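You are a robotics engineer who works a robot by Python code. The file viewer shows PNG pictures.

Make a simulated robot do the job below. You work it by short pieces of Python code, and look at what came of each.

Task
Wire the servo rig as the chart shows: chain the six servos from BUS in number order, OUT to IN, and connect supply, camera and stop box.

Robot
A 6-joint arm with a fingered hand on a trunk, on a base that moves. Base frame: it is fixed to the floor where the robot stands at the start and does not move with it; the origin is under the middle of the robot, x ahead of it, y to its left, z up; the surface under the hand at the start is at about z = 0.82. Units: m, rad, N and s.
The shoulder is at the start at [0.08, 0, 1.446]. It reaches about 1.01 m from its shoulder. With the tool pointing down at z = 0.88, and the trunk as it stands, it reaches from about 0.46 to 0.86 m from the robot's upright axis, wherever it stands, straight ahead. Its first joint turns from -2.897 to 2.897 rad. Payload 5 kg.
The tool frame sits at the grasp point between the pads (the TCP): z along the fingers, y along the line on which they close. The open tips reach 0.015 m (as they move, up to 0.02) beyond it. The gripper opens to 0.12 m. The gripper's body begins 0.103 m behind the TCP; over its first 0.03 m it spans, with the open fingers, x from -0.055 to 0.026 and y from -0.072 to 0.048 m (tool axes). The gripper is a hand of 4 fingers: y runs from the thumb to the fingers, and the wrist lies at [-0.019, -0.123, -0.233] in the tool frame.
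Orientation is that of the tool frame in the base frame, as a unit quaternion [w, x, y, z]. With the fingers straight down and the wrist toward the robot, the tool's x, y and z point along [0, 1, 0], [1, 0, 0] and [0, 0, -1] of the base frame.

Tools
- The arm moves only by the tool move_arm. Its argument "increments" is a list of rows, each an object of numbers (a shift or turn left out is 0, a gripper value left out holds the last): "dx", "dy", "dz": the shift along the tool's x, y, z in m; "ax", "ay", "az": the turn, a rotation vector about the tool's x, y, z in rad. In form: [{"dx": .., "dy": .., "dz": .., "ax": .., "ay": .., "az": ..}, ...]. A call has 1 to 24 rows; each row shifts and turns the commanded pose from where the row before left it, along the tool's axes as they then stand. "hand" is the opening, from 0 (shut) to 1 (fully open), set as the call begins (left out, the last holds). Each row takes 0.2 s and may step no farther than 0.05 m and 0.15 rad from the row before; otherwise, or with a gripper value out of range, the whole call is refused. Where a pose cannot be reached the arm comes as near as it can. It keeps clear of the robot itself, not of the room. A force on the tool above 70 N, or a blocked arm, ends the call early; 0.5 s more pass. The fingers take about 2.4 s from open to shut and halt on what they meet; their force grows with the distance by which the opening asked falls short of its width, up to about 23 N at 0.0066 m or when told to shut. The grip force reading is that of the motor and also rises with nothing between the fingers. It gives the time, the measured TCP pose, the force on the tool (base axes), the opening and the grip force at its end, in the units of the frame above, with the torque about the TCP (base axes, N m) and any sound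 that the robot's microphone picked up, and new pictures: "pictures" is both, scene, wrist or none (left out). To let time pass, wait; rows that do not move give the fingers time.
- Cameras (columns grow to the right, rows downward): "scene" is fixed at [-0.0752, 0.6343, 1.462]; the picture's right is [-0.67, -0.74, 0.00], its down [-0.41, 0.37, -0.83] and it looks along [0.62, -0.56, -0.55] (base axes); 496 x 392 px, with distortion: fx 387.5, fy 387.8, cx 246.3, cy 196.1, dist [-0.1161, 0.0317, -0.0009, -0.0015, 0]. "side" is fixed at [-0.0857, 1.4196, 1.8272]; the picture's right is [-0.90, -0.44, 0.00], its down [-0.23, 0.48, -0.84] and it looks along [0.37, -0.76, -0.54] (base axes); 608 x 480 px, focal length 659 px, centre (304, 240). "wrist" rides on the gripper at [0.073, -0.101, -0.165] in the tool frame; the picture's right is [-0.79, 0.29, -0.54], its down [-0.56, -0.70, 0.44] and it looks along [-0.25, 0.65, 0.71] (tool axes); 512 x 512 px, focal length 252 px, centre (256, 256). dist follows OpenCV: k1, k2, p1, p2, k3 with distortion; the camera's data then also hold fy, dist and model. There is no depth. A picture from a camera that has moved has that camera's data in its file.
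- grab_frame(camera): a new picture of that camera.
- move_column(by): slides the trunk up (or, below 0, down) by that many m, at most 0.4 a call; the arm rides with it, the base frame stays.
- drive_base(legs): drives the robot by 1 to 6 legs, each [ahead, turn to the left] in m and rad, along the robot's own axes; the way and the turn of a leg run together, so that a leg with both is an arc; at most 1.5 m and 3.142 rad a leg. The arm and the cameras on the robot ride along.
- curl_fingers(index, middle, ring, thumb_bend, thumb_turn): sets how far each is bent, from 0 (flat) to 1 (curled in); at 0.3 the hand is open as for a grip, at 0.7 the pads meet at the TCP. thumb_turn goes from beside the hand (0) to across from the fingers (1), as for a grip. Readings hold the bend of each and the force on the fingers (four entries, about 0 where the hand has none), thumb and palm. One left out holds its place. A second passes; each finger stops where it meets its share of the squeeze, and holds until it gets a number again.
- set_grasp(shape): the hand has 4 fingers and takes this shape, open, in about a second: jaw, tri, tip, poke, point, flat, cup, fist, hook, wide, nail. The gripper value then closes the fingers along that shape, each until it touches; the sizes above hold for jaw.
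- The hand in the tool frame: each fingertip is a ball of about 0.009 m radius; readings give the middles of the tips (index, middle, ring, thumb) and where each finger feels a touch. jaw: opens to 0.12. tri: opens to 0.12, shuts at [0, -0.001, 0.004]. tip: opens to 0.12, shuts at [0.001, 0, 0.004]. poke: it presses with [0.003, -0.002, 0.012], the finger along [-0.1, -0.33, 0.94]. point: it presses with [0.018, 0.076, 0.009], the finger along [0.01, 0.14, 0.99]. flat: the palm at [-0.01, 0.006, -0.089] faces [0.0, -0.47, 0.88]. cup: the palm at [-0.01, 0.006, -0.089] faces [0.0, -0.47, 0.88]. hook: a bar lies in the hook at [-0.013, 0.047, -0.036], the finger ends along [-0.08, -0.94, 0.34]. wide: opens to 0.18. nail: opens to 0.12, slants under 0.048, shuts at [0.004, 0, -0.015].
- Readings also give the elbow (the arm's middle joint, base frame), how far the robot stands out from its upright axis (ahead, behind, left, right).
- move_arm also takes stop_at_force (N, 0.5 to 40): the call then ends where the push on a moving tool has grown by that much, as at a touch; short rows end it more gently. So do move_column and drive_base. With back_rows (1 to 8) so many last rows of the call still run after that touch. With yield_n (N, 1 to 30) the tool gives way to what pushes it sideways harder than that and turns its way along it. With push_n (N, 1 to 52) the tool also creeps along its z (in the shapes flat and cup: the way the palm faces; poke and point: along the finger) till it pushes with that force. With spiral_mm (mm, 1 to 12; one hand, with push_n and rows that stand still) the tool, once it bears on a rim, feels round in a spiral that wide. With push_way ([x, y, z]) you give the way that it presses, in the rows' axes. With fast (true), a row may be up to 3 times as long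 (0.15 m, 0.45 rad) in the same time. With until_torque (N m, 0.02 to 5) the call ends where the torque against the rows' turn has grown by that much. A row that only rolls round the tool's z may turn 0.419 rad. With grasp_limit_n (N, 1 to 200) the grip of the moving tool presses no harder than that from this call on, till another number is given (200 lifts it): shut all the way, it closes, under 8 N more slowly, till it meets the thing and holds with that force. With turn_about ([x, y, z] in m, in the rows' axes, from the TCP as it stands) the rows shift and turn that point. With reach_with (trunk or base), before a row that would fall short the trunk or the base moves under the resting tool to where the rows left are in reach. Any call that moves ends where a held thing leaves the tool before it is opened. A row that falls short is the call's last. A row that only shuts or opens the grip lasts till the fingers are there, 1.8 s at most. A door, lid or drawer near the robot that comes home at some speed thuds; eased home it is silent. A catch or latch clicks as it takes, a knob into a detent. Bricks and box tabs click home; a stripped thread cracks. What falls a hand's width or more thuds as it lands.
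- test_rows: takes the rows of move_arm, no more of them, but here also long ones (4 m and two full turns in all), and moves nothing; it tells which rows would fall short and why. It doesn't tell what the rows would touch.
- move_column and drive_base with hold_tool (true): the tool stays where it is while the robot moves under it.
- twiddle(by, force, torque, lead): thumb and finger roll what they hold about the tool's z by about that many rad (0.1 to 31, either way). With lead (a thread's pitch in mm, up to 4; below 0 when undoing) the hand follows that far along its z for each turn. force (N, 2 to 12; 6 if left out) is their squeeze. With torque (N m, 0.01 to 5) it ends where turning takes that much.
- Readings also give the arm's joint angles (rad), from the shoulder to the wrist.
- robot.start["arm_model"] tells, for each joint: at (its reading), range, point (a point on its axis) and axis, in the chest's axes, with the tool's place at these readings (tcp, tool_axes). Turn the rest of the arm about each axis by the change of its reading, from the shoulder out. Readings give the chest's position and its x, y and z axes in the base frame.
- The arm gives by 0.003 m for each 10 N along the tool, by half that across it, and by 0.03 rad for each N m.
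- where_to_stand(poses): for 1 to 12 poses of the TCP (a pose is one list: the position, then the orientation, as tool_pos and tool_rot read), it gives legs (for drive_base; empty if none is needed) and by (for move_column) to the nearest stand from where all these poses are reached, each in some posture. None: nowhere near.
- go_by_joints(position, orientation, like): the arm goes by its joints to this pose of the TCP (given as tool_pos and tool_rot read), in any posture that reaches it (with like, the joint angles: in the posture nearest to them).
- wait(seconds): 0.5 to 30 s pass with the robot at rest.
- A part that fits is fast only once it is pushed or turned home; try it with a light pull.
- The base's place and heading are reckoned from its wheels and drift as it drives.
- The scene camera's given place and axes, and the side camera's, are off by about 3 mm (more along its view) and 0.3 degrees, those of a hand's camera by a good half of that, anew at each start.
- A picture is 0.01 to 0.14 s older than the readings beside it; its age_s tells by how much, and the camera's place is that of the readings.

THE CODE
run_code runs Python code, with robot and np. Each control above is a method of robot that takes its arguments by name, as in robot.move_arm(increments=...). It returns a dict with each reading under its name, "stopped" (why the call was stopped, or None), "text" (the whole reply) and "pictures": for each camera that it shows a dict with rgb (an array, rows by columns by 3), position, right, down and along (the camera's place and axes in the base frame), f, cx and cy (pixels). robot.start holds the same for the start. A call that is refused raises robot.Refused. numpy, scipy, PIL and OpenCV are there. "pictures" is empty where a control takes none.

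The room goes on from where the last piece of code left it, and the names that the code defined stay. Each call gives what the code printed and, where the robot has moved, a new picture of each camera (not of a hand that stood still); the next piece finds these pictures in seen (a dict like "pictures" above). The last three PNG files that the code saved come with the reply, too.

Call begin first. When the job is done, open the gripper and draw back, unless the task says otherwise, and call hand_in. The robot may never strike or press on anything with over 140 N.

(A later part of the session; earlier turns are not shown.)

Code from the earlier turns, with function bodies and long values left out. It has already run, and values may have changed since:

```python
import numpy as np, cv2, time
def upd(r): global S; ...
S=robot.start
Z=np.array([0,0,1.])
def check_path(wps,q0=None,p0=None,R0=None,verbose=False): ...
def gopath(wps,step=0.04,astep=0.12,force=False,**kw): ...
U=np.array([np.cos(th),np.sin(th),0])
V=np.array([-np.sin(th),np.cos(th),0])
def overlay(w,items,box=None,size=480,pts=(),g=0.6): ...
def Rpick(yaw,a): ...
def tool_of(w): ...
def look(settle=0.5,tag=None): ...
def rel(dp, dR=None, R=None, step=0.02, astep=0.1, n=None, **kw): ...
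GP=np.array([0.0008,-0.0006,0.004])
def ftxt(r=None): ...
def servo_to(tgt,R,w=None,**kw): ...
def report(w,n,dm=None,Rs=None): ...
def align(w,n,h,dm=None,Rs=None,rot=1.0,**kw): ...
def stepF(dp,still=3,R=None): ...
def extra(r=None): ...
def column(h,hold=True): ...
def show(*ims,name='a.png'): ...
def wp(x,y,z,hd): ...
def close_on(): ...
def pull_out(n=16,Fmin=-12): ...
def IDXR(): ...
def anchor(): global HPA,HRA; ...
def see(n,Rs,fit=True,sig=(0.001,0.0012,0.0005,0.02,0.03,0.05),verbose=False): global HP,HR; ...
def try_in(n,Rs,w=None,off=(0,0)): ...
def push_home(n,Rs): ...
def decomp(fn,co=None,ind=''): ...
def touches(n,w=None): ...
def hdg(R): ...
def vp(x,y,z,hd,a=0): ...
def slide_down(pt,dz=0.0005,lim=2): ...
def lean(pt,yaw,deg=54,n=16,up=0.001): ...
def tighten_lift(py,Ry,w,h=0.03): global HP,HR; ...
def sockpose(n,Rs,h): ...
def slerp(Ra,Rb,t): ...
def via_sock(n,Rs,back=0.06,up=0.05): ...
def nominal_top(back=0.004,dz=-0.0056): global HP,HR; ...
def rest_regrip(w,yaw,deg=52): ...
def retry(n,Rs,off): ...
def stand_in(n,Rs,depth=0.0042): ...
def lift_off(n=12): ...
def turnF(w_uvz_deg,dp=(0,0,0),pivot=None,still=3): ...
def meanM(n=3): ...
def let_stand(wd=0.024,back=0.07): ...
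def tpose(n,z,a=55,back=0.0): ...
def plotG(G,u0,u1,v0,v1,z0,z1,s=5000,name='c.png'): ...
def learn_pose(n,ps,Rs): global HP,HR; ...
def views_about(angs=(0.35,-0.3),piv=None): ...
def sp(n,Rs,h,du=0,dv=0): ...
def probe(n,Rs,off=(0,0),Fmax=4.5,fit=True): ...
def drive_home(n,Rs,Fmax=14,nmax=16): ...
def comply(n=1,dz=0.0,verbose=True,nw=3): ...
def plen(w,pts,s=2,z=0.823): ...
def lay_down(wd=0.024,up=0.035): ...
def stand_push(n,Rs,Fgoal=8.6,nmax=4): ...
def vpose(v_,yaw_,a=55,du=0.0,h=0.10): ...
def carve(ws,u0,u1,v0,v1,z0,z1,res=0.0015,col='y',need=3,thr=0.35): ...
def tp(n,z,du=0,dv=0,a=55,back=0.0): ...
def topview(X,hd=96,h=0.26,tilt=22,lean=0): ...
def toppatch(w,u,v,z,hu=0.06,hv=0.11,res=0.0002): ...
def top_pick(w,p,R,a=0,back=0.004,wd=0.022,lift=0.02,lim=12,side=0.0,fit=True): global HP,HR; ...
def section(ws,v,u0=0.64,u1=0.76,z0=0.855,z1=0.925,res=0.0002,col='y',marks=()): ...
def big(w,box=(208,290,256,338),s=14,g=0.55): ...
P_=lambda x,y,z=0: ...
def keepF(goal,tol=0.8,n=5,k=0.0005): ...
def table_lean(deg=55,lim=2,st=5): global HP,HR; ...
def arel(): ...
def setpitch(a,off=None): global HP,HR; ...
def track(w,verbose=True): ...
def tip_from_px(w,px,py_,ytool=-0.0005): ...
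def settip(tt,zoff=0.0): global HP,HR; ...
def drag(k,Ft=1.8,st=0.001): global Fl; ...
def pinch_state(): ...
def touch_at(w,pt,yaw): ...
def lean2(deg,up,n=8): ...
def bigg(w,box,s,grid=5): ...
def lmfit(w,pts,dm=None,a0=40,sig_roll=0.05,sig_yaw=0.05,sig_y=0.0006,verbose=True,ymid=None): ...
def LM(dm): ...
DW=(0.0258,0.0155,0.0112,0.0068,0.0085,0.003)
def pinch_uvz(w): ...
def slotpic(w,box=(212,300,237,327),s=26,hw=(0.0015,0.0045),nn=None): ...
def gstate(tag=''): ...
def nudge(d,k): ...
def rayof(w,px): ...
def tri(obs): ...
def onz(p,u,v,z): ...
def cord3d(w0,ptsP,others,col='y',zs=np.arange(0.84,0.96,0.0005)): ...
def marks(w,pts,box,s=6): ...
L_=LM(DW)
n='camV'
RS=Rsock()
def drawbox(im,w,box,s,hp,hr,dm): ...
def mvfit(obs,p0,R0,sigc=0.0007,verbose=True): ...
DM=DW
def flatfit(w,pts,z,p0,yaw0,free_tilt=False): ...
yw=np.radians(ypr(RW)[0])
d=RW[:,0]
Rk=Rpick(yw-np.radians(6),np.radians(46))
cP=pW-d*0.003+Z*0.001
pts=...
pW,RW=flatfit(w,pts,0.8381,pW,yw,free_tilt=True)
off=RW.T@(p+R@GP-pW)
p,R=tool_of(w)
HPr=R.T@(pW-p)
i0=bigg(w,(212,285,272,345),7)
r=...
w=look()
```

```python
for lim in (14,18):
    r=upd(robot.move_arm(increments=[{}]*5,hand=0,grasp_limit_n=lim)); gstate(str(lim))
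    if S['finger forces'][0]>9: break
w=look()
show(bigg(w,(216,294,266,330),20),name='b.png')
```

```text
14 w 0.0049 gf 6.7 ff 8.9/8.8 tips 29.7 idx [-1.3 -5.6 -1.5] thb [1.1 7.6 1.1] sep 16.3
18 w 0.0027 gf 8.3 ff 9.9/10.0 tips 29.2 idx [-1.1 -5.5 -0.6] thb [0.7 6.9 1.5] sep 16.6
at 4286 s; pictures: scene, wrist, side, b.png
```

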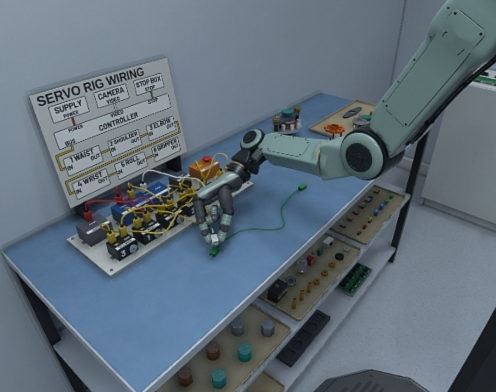

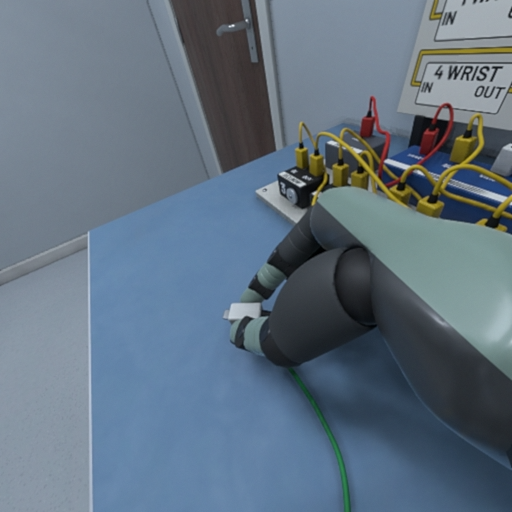

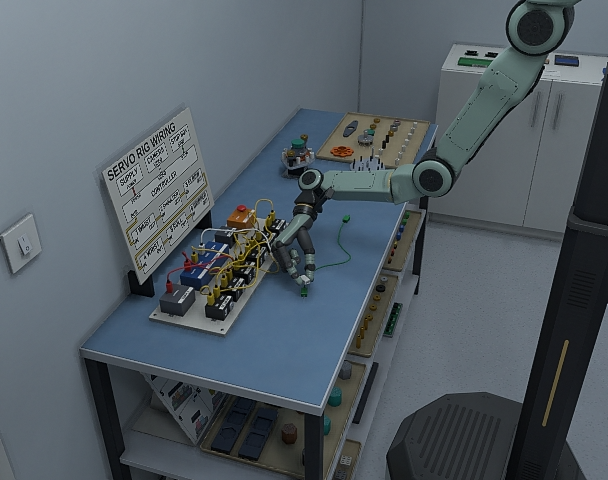

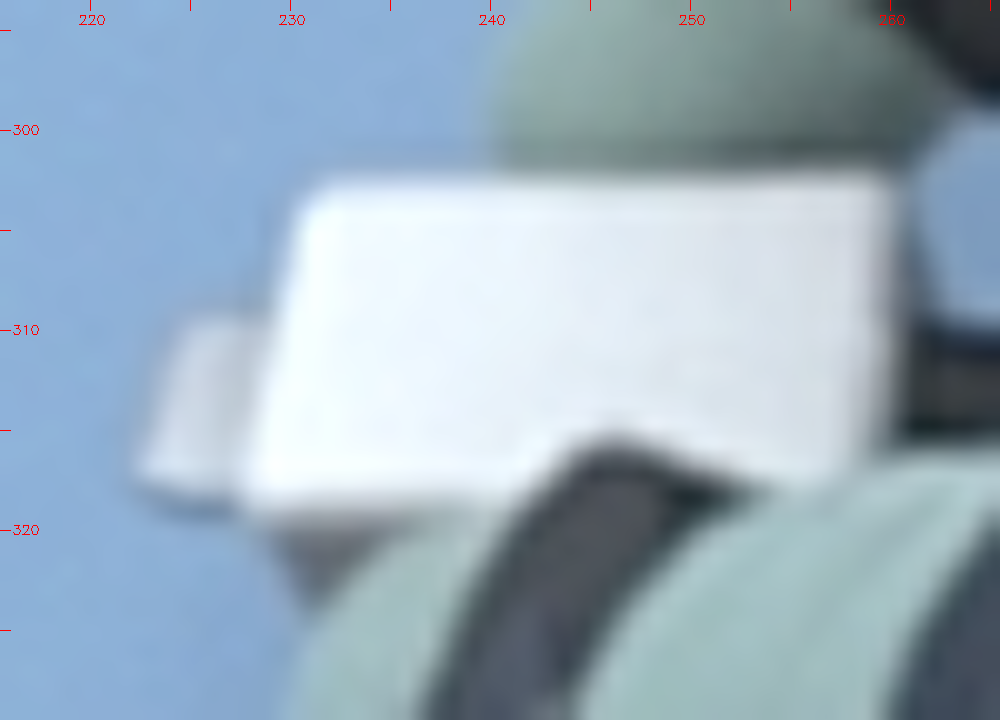

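```python
pts=[(L_['ff'],(230.7,302.0)),(L_['fn'],(227.2,319.3)),(L_['rf'],(259.9,301.6)),(L_['rn'],(258,318)),(L_['tf'],(224.4,309)),(L_['tn'],(222.3,317.4))]
for ym in (-0.0015,-0.0022,-0.003):
    HP,HR=lmfit(w,pts,ymid=ym,sig_y=0.0003,sig_yaw=0.12,sig_roll=0.05,a0=46)
    print(HP,(HR.T@(HP-GP))*1000, 'vs rest',(HR.T@(HP-HPr))*1000)
HP,HR=lmfit(w,pts,ymid=-0.0026,sig_y=0.0003,sig_yaw=0.12,sig_roll=0.05,a0=46)
anchor()
a0_=wp(0.52,0.20,0.90,125); a=wp(0.57,0.15,0.95,80); b=sp(n,RS,0.13,-0.16,0.0)
mid=((a[0]+b[0])/2+Z*0.02,slerp(a[1],b[1],0.5))
print(check_path([a0_,a,mid,b]))
gopath([a0_,a,mid,b],step=0.02,astep=0.1,stop_at_force=4)
w=look(); gstate(); ftxt()
show(bigg(w,(216,294,266,330),20),name='b.png')
```

```text
centre from tips-mid [ 2.2 -0.1 -1.7] a_rel 51.4 roll -2.6 yaw 8.0 res px [ 0.3  0.3 -0.4 -0.3  0.6 -0.6 -0.2  0.3 -0.  -0.1 -0.3  0.5]
[ 0.0012 -0.0016  0.008 ] [ 3.4263  0.6248 -2.164 ] vs rest [-0.1542  1.2703 -2.7331]
centre from tips-mid [ 1.6 -0.2 -0.7] a_rel 51.8 roll -2.5 yaw 7.7 res px [ 0.3  0.3 -0.5 -0.3  0.7 -0.6 -0.2  0.4  0.  -0.1 -0.3  0.5]
[ 0.0016 -0.0022  0.0069] [ 2.9156  1.2921 -1.116 ] vs rest [-0.663   1.9204 -1.7151]
centre from tips-mid [ 0.9 -0.2  0.5] a_rel 52.3 roll -2.3 yaw 7.4 res px [ 0.3  0.2 -0.6 -0.2  0.8 -0.7 -0.2  0.4  0.1 -0.1 -0.4  0.6]
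[ 0.002  -0.0029  0.0056] [2.3088 2.055  0.0609] vs rest [-1.2674  2.6638 -0.572 ]
centre from tips-mid [ 1.2 -0.2 -0.1] a_rel 52.1 roll -2.4 yaw 7.6 res px [ 0.3  0.3 -0.6 -0.3  0.8 -0.7 -0.2  0.4  0.  -0.1 -0.3  0.6]
(3.6175178464972716e-08, np.float64(0.18203603453557404), np.float64(0.9820131735253398), array([ 0.1524,  0.2344,  0.    ,  1.7397,  0.8929, -1.4981, -1.8379]))
 w 0.0037 gf 8.0 ff 10.7/10.8 tips 29.2 idx [-1.2 -5.2 -1.1] thb [0.5 7.9 0.2] sep 16.0
t 4298.4 pos [0.6475, 0.0909, 1.0254] F [0.01, -0.04, -0.18] M [0.02, 0.05, -0.01] w 0.0037 gf 8.0 ff [10.7, 0.0, 0.0, 0.1, 10.8, 0.1] tips [0.0026, 0.0118, 0.0062] [-0.0004, -0.0172, 0.0042] touch [[0.0014, 0.0066, 0.0051], None, None, [0.0001, -0.0093, 0.0044]] stop None []
at 4298 s; pictures: scene, wrist, side, b.png
```

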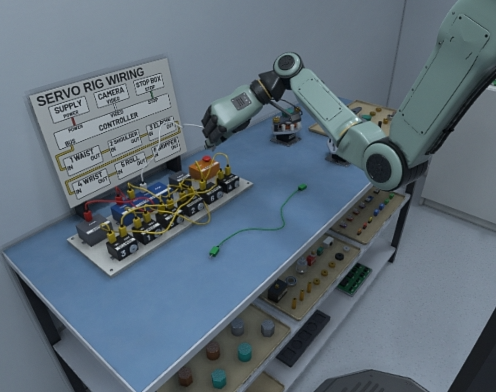

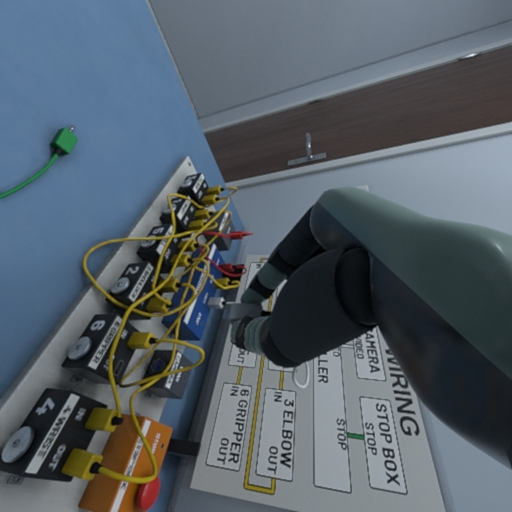

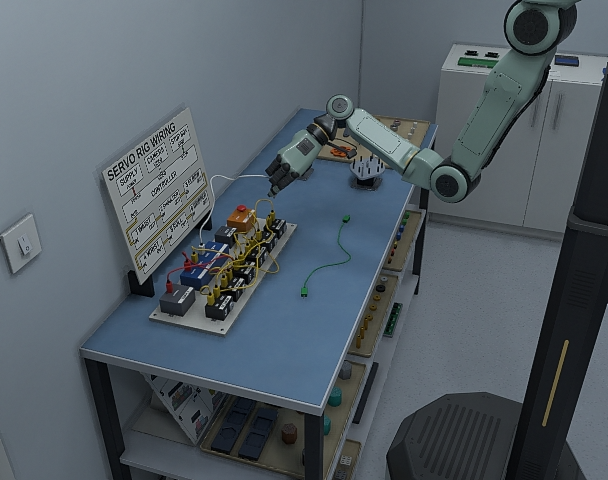

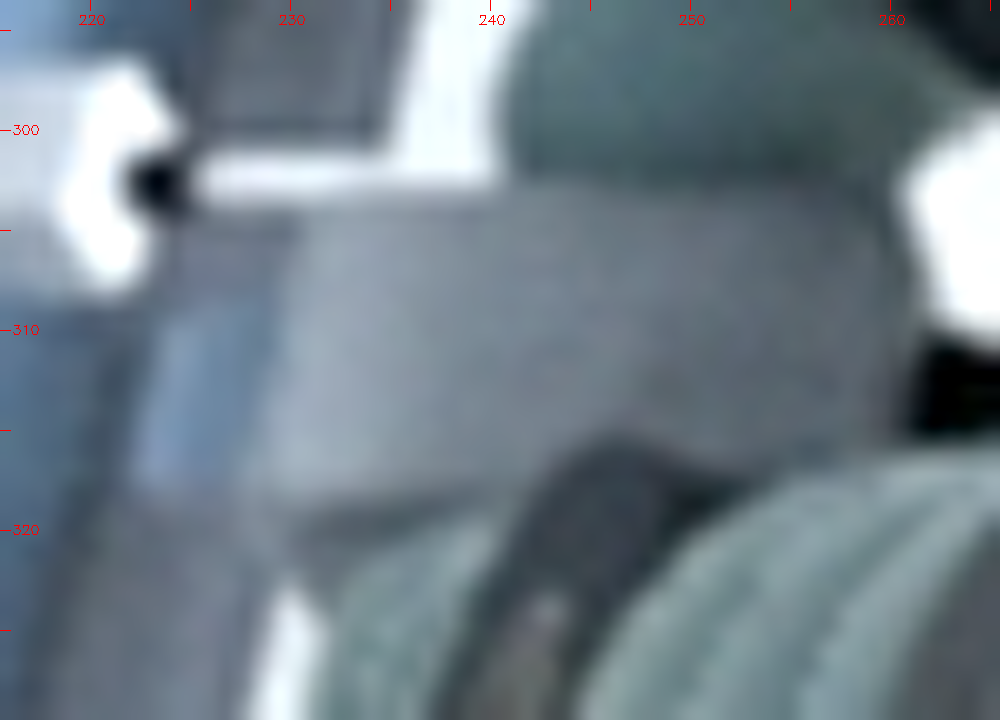

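```python
column(-0.03)
gopath([sp(n,RS,0.10,-0.06,0),sp(n,RS,0.06,-0.005,0),sp(n,RS,0.022,0,0)],step=0.015,astep=0.08,stop_at_force=3)
w,t,e=see(n,RS,fit=False,verbose=True)
align(w,n,0.009,step=0.005,stop_at_force=3)
w,t,e=see(n,RS,fit=False,verbose=True); gstate(); ftxt()
im=bigg(w,(206,294,266,330),20)
show(im,name='a.png'); show(drawbox(im.copy(),w,(206,294,266,330),20,HP,HR,DM),name='b.png')
```

```text
rigfix [('cS', 0.95), ('camV', 0.94), ('boxS', 0.91)] [ 0.64 -0.88 -1.09] 0.23
tip-socket uvz mm [ 0.58  0.56 21.82] tilt about u,v,z deg [ 0.2 -0.   0.2]
rigfix [('cS', 0.94), ('camV', 0.93), ('boxS', 0.8)] [ 0.56 -0.25 -1.22] 0.39
tip-socket uvz mm [-0.14 -0.25  9.82] tilt about u,v,z deg [ 0.1 -0.   0.2]
 w 0.0036 gf 7.7 ff 10.8/10.9 tips 29.9 idx [-2.1 -5.2  0.3] thb [0.7 7.3 1.2] sep 17.3
t 4312.6 pos [0.8051, 0.1113, 0.9077] F [0.06, 0.09, -0.25] M [0.0, -0.01, -0.01] w 0.0036 gf 7.7 ff [10.8, 0.0, 0.1, 0.0, 10.9, 0.0] tips [0.0026, 0.0118, 0.0062] [0.0003, -0.0179, 0.0036] touch [[0.0005, 0.0066, 0.0065], None, None, [0.001, -0.0106, 0.0048]] stop None []
at 4313 s; pictures: scene, wrist, side, a.png, b.png
```

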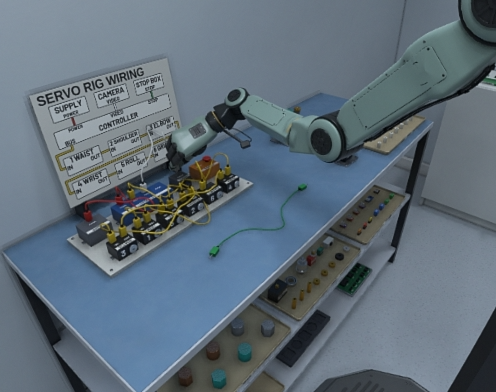

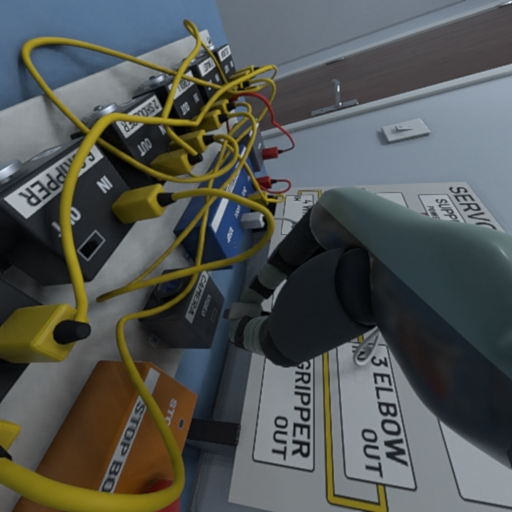

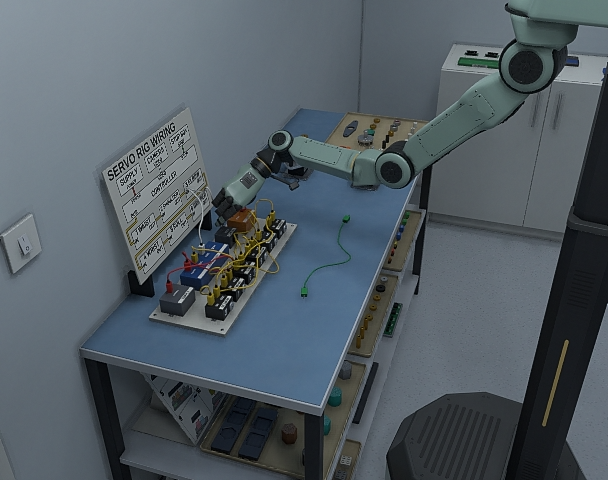

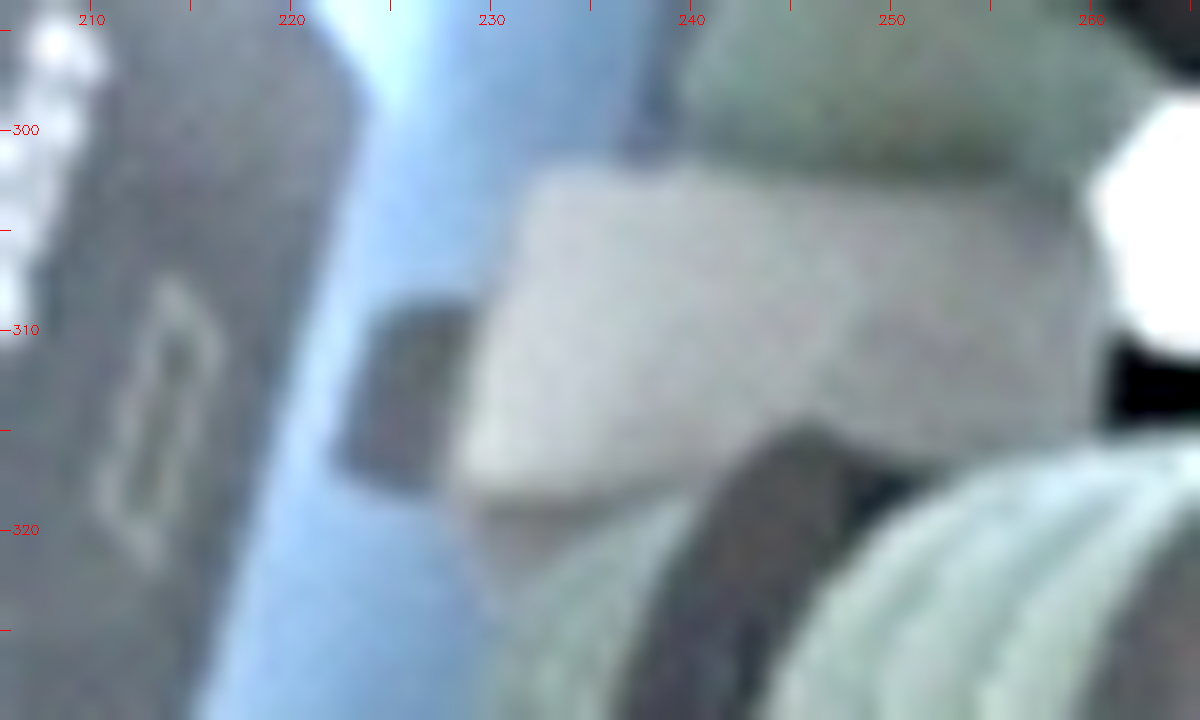

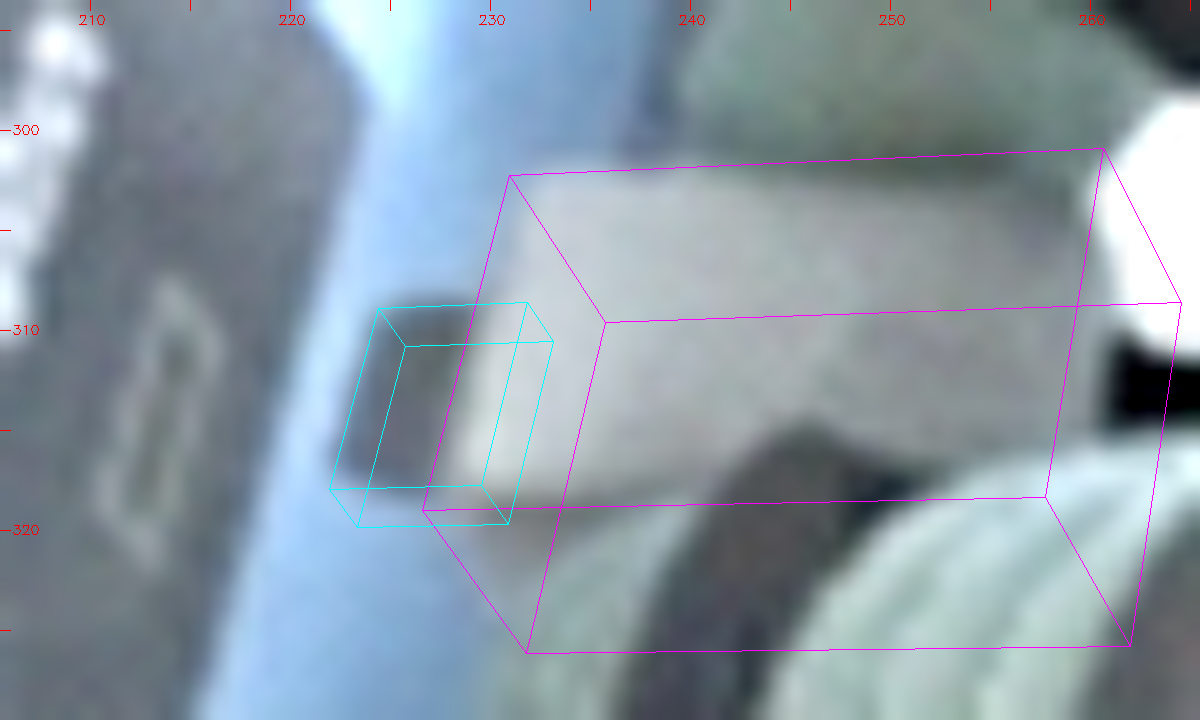

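```python
pts=[(L_['ff'],(231.3,301.4)),(L_['fn'],(227.6,318.5)),(L_['rf'],(260.2,302.5)),(L_['tf'],(224.3,308.2)),(L_['tn'],(222.0,316.6))]
HP,HR=lmfit(w,pts,ymid=-0.0024,sig_y=0.0003,sig_yaw=0.12,sig_roll=0.05,a0=46)
anchor(); report(w,n,Rs=RS)
align(w,n,0.004,step=0.003,stop_at_force=3)
w,t,e=see(n,RS,fit=False)
stepF(-t[0]*np.array([1,0,0])-t[1]*np.array([0,1,0])-Z*(t[2]-0.002))
w,t,e=see(n,RS,fit=False); gstate()
show(slotpic(w),name='b.png')
```

```text
centre from tips-mid [ 1.7 -0.2 -1.6] a_rel 50.1 roll -3.3 yaw 5.2 res px [ 0.1  0.3 -1.1  0.1  0.9 -0.3  0.3 -0.3 -0.2  0.4]
tip-socket uvz mm [0.18 0.93 9.34] tilt about u,v,z deg [2.5 1.9 1.4]
tip-socket uvz mm [-0.29 -0.28  4.07] tilt about u,v,z deg [-0.4 -0.  -0.2]
tip-socket uvz mm [-0.37 -0.39  2.96] tilt about u,v,z deg [-0.4  0.1 -0.3]
 w 0.0036 gf 7.6 ff 10.8/10.8 tips 29.9 idx [-0.9 -5.7  0.1] thb [0.9 8.1 1.7] sep 15.9
at 4315 s; pictures: scene, wrist, side, b.png
```

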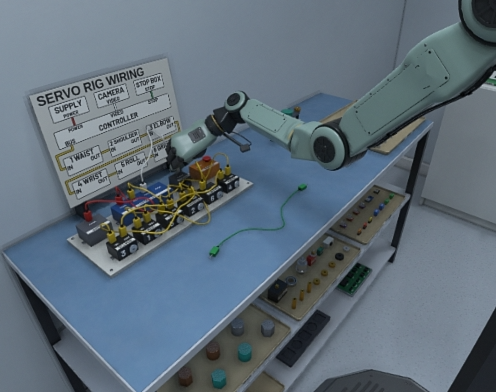

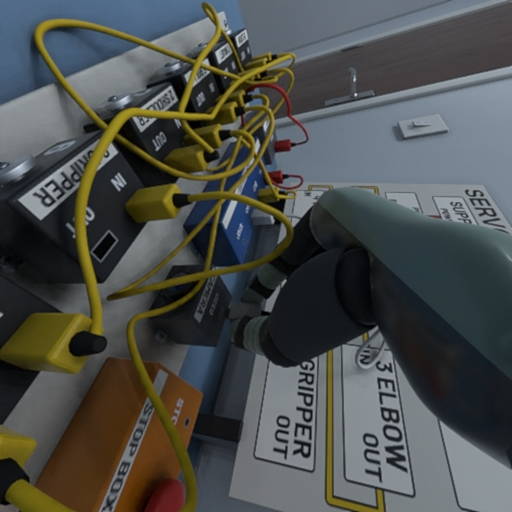

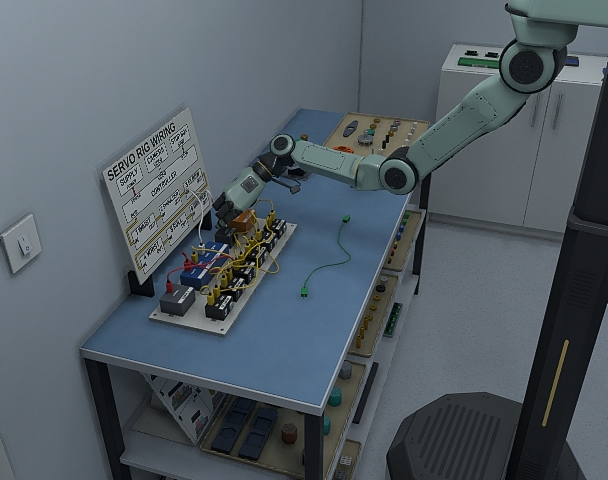

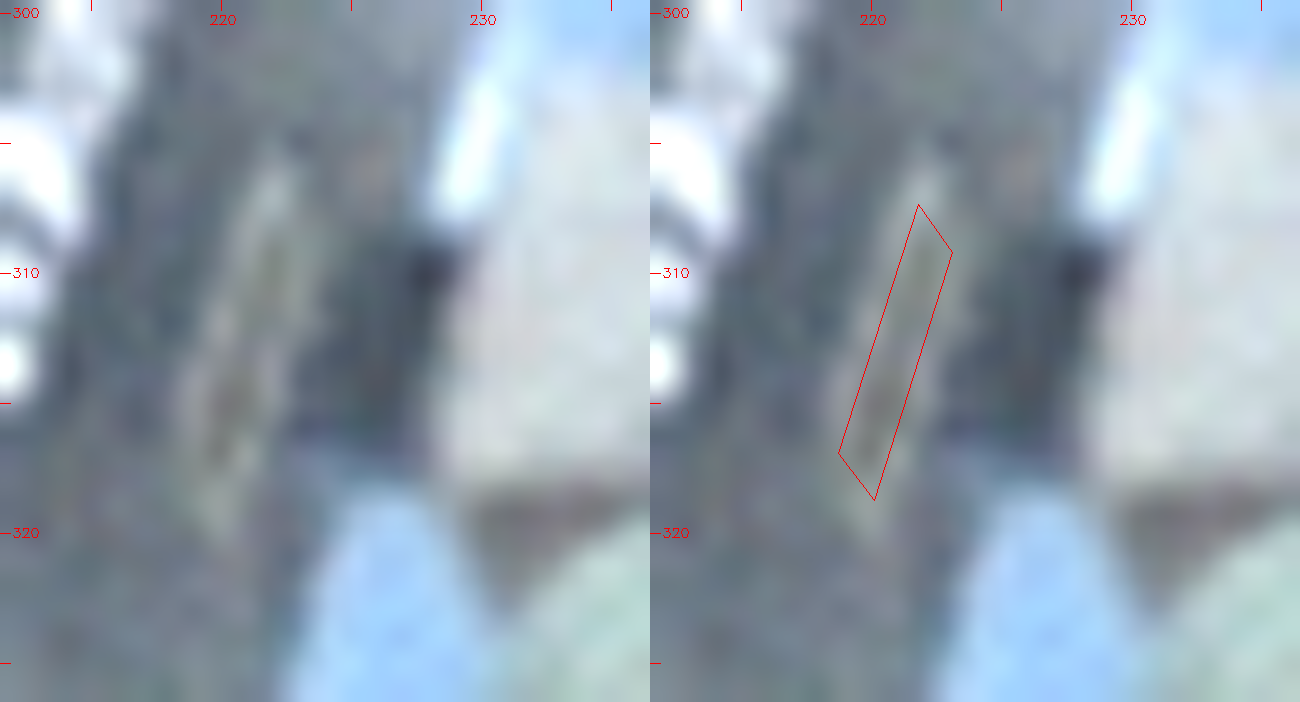

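```python
stepF(U*0.0002+V*0.0003-Z*0.001)
for i in range(10):
    F=stepF((0,0,-0.0008)); print(F.round(1),'z %.1f'%((S['tool_pos'][2]*1000)%100),extra())
    if F[2]>1.8: break
w,t,e=see(n,RS,fit=False); gstate(); ftxt()
show(slotpic(w),name='a.png'); im=bigg(w,(206,294,266,330),20); show(drawbox(im.copy(),w,(206,294,266,330),20,HP,HR,DM),name='b.png')
```

```text
[-0.2  0.   0.5] z 95.9 []
[0.6 0.5 1.7] z 96.9 []
[0.6 0.4 1.5] z 94.7 []
[0.2 0.6 1.7] z 94.2 []
[0. 0. 0.] z 94.8 []
[-0.3  0.1  1.6] z 94.7 []
[0.1 0.7 2.8] z 94.4 []
tip-socket uvz mm [-0.65  0.15 -2.86] tilt about u,v,z deg [-0.4  0.  -0.2]
 w 0.0000 gf 18.0 ff 20.9/20.7 tips 29.7 idx [-3.7 -5.3 -1.3] thb [3.4 7.  1. ] sep 15.3
t 4324.7 pos [0.8053, 0.1114, 0.8944] F [0.08, 1.2, 2.71] M [0.02, -0.03, -0.02] w 0.0 gf 18.0 ff [20.9, 0.1, 0.0, 0.0, 20.7, 0.0] tips [0.0052, 0.012, 0.0074] [-0.0077, -0.0144, 0.0034] touch [[0.0015, 0.0067, 0.0061], None, None, [-0.0043, -0.0074, 0.0044]] stop None []
at 4325 s; pictures: scene, wrist, side, a.png, b.png
```

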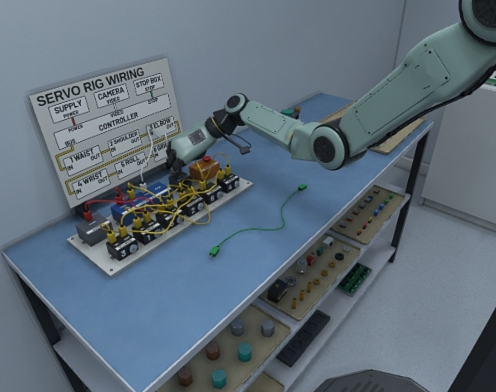

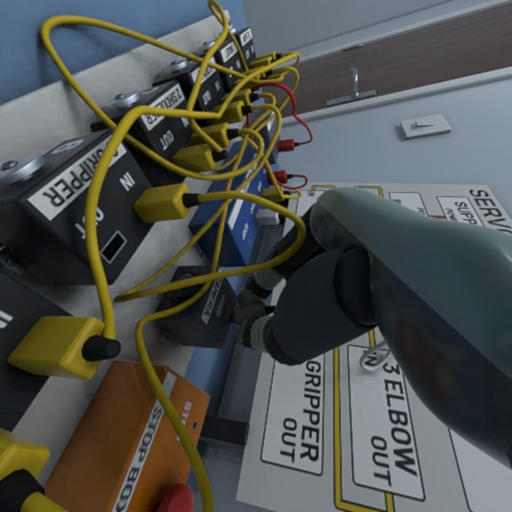

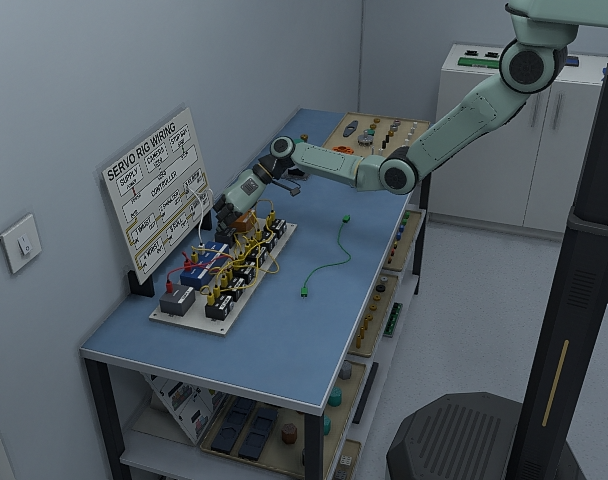

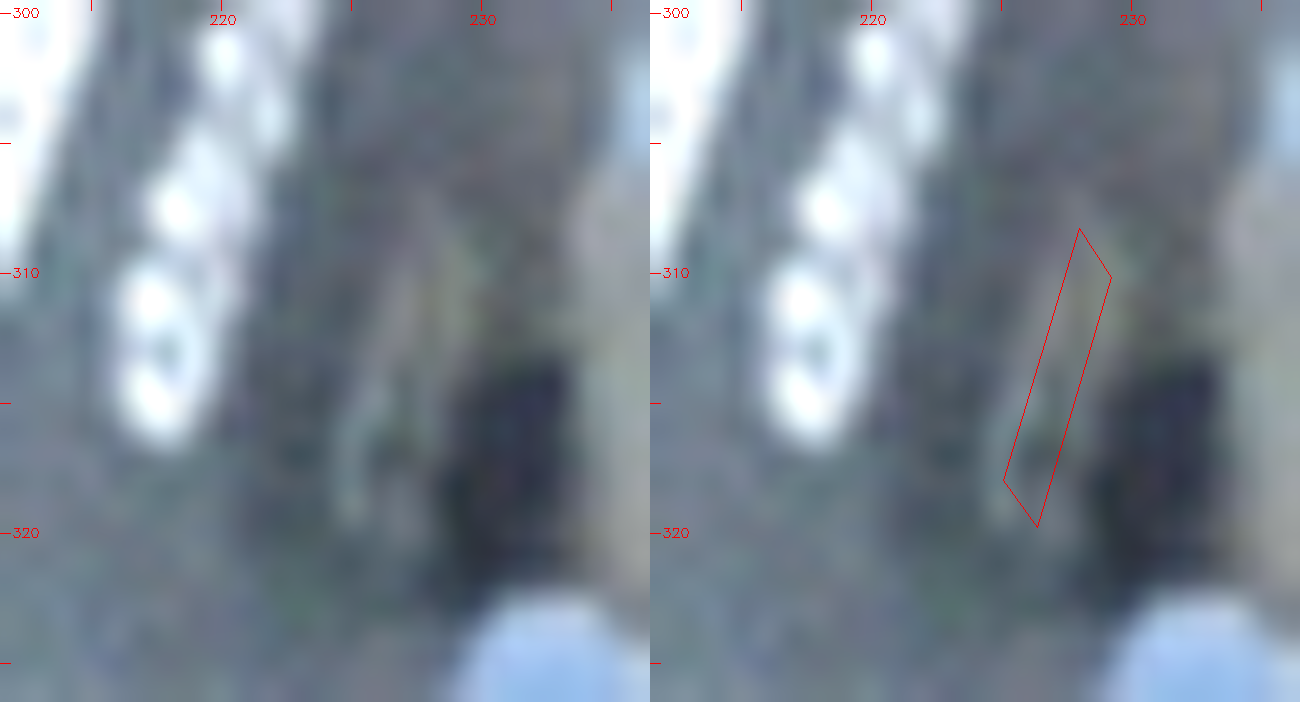

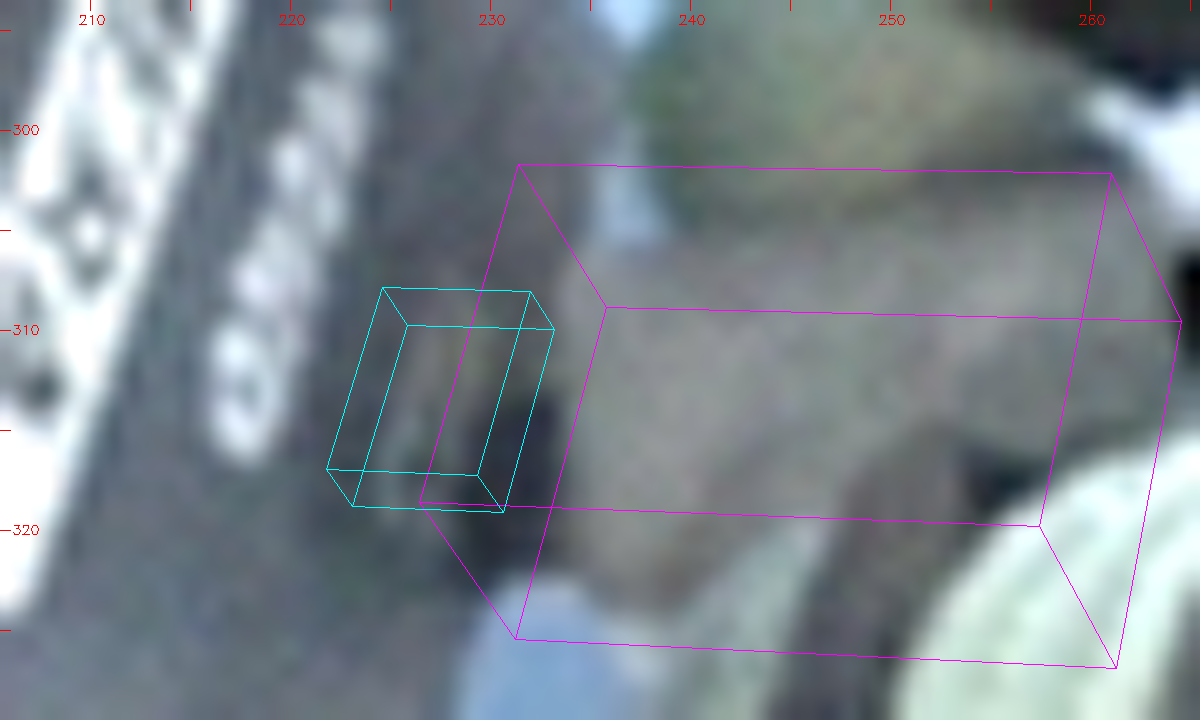

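```python
upd(robot.move_arm(increments=[{}]*3,hand=0,grasp_limit_n=10)); gstate('10'); ftxt()
rel(Z*0.007,step=0.002)
w,t,e=see(n,RS,fit=False); gstate(); ftxt()
im=bigg(w,(210,294,270,330),20); show(im,name='b.png')
```

```text
10 w 0.0000 gf 10.1 ff 15.5/15.5 tips 29.7 idx [-2.  -5.1 -1.4] thb [2.6 6.9 1.2] sep 16.8
t 4325.6 pos [0.8038, 0.112, 0.8939] F [-0.55, 0.65, 2.43] M [-0.01, -0.01, 0.01] w 0.0 gf 10.1 ff [15.5, 0.0, 0.0, 0.1, 15.5, 0.1] tips [0.0013, 0.011, 0.0071] [-0.0076, -0.0172, 0.0042] touch [[-0.0007, 0.0059, 0.0057], None, None, [-0.005, -0.0103, 0.0054]] stop None []
tip-socket uvz mm [ 0.36 -0.03  1.81] tilt about u,v,z deg [-0.4  0.  -0.2]
 w 0.0000 gf 4.4 ff 11.5/11.4 tips 29.6 idx [-1.1 -6.4 -0.4] thb [ 1.1  6.9 -0.1] sep 16.2
t 4327.6 pos [0.8043, 0.1113, 0.8978] F [-0.14, -0.31, -0.31] M [-0.01, 0.0, -0.01] w 0.0 gf 4.4 ff [11.5, 0.0, 0.1, 0.0, 11.4, 0.0] tips [0.0032, 0.0103, 0.0064] [-0.0042, -0.0183, 0.0051] touch [[0.0021, 0.0039, 0.006], None, None, [-0.0031, -0.0114, 0.005]] stop None []
at 4328 s; pictures: scene, wrist, side, b.png
```

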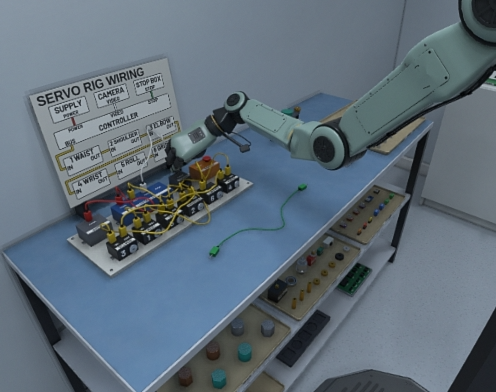

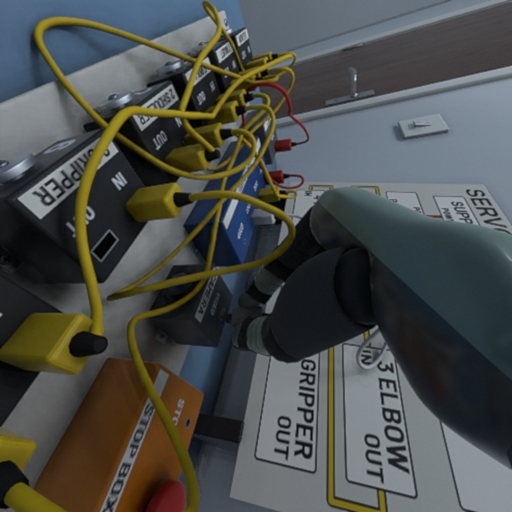

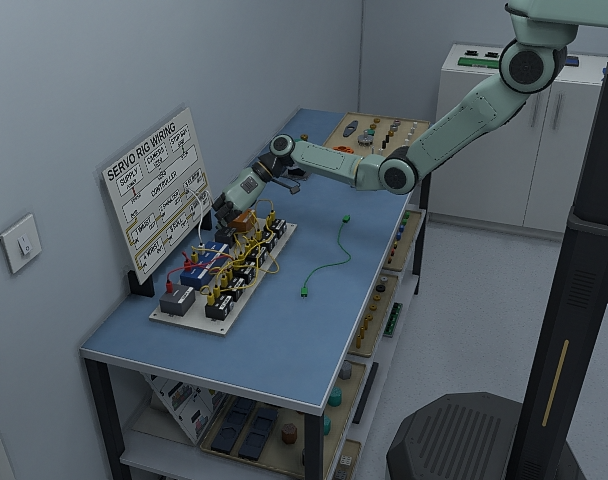

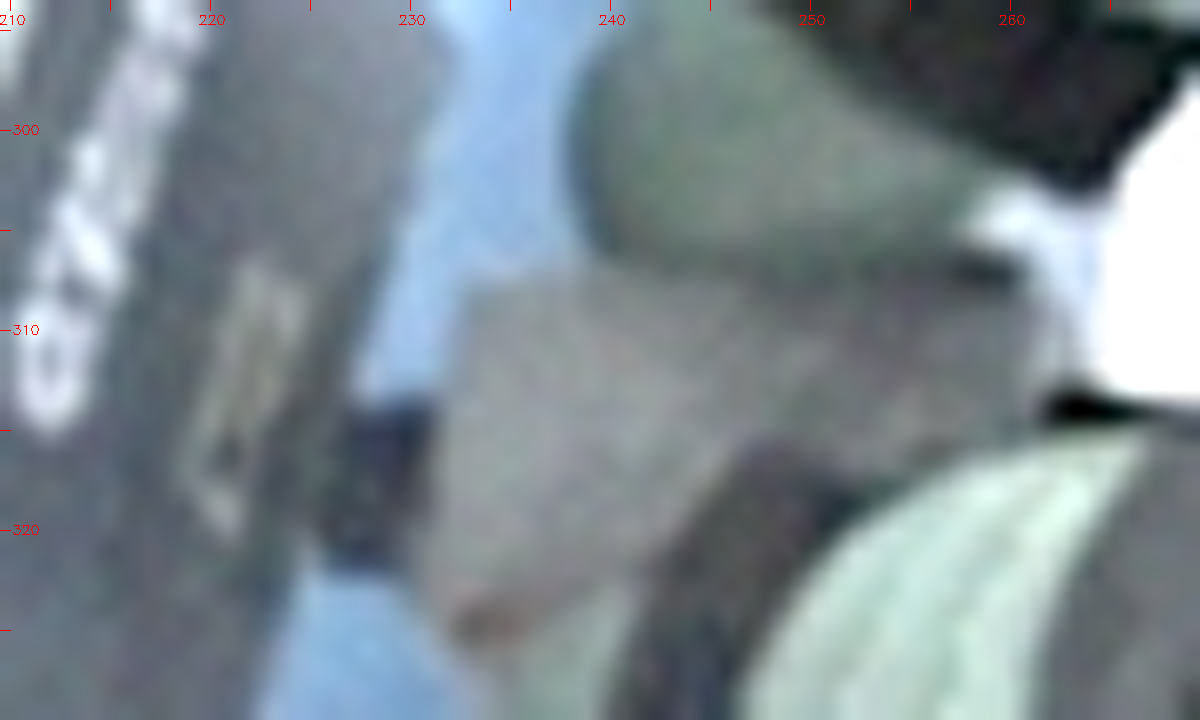

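```python
pts=[(L_['ff'],(232.7,307.4)),(L_['fn'],(230.0,324.2)),(L_['rf'],(261.2,306.0)),(L_['tf'],(226.3,313.9)),(L_['tn'],(224.5,321.8))]
for ym in (-0.003,-0.005,-0.004):
    HP,HR=lmfit(w,pts,ymid=ym,sig_y=0.0003,sig_yaw=0.2,sig_roll=0.1,a0=50)
    report(w,n,Rs=RS)
gstate(); ftxt()
show(drawbox(im.copy(),w,(210,294,270,330),20,HP,HR,DM),name='b.png')
```

```text
centre from tips-mid [ 2.5 -0.2 -5.3] a_rel 52.5 roll -6.5 yaw 7.4 res px [ 0.1 -0.3 -0.9  0.2  0.6 -0.1  0.3 -0.5 -0.   0.9]
tip-socket uvz mm [ 7.02 -1.44  1.81] tilt about u,v,z deg [-2.8 -2.4  2.7]
centre from tips-mid [ 0.6 -0.3 -2. ] a_rel 54.2 roll -6.5 yaw 6.1 res px [ 0.1 -0.4 -1.3  0.4  0.8 -0.2  0.4 -0.5 -0.1  1.1]
tip-socket uvz mm [ 4.17 -3.    3.48] tilt about u,v,z deg [-1.7 -4.2  2.5]
centre from tips-mid [ 1.6 -0.3 -3.7] a_rel 53.3 roll -6.5 yaw 6.8 res px [ 0.1 -0.4 -1.1  0.3  0.7 -0.2  0.4 -0.5 -0.1  1. ]
tip-socket uvz mm [ 5.61 -2.21  2.64] tilt about u,v,z deg [-2.2 -3.3  2.7]
 w 0.0000 gf 4.4 ff 11.5/11.4 tips 29.6 idx [-1.1 -6.4 -0.4] thb [ 1.1  6.9 -0.1] sep 16.2
t 4327.6 pos [0.8043, 0.1113, 0.8978] F [-0.14, -0.31, -0.31] M [-0.01, 0.0, -0.01] w 0.0 gf 4.4 ff [11.5, 0.0, 0.1, 0.0, 11.4, 0.0] tips [0.0032, 0.0103, 0.0064] [-0.0042, -0.0183, 0.0051] touch [[0.0021, 0.0039, 0.006], None, None, [-0.0031, -0.0114, 0.005]] stop None []
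at 4328 s; pictures: b.png
```

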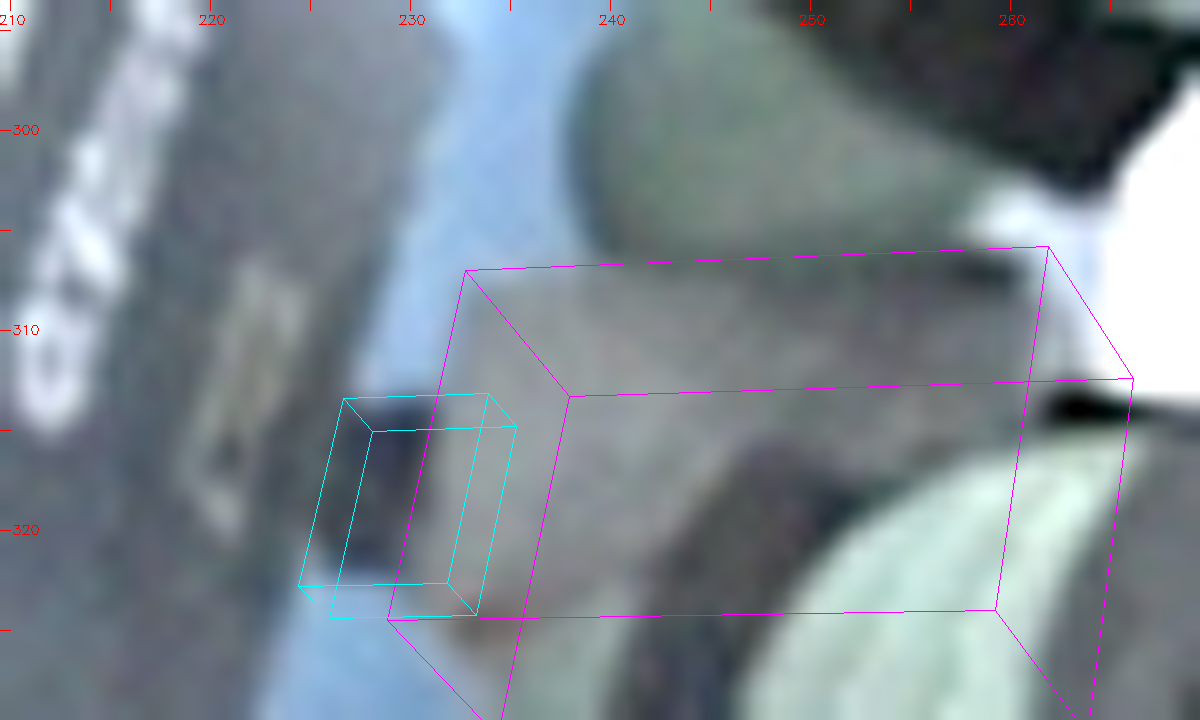

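```python
HP,HR=lmfit(w,pts,ymid=-0.0043,sig_y=0.0003,sig_yaw=0.2,sig_roll=0.06,a0=50)
anchor()
rel(Z*0.003,step=0.002)
w,t,e=see(n,RS,fit=False)
align(w,n,0.005,step=0.003,stop_at_force=3)
w,t,e=see(n,RS,fit=False)
stepF(-t[0]*np.array([1,0,0])-t[1]*np.array([0,1,0])-Z*(t[2]-0.003))
w,t,e=see(n,RS,fit=False); gstate(); ftxt()
BX=(212,302,242,330)
show(slotpic(w,BX,s=24),name='a.png'); im=bigg(w,(210,296,270,332),20); show(drawbox(im.copy(),w,(210,296,270,332),20,HP,HR,DM),name='b.png')
```

```text
centre from tips-mid [ 1.3 -0.3 -3.1] a_rel 53.6 roll -5.2 yaw 6.8 res px [ 0.2 -0.3 -1.2  0.2  0.8 -0.2  0.4 -0.4 -0.2  1. ]
tip-socket uvz mm [ 5.37 -2.58  5.62] tilt about u,v,z deg [-2.3 -3.6  1.3]
tip-socket uvz mm [-0.44  1.03  5.43] tilt about u,v,z deg [ 0.2 -0.2 -0. ]
tip-socket uvz mm [ 0.02 -0.54  3.28] tilt about u,v,z deg [ 0.2 -0.3 -0.1]
 w 0.0000 gf 4.8 ff 11.4/11.3 tips 29.6 idx [ 0.  -6.3 -0.1] thb [2.4 6.6 1.2] sep 16.5
t 4337.0 pos [0.8014, 0.1122, 0.8997] F [-0.03, -0.22, -0.04] M [0.03, 0.0, -0.04] w 0.0 gf 4.8 ff [11.4, 0.0, 0.1, 0.0, 11.3, 0.0] tips [0.0032, 0.0103, 0.0064] [-0.0042, -0.0183, 0.0051] touch [[0.0032, 0.004, 0.0063], None, None, [-0.0018, -0.0117, 0.0063]] stop None []
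at 4337 s; pictures: scene, wrist, side, a.png, b.png
```

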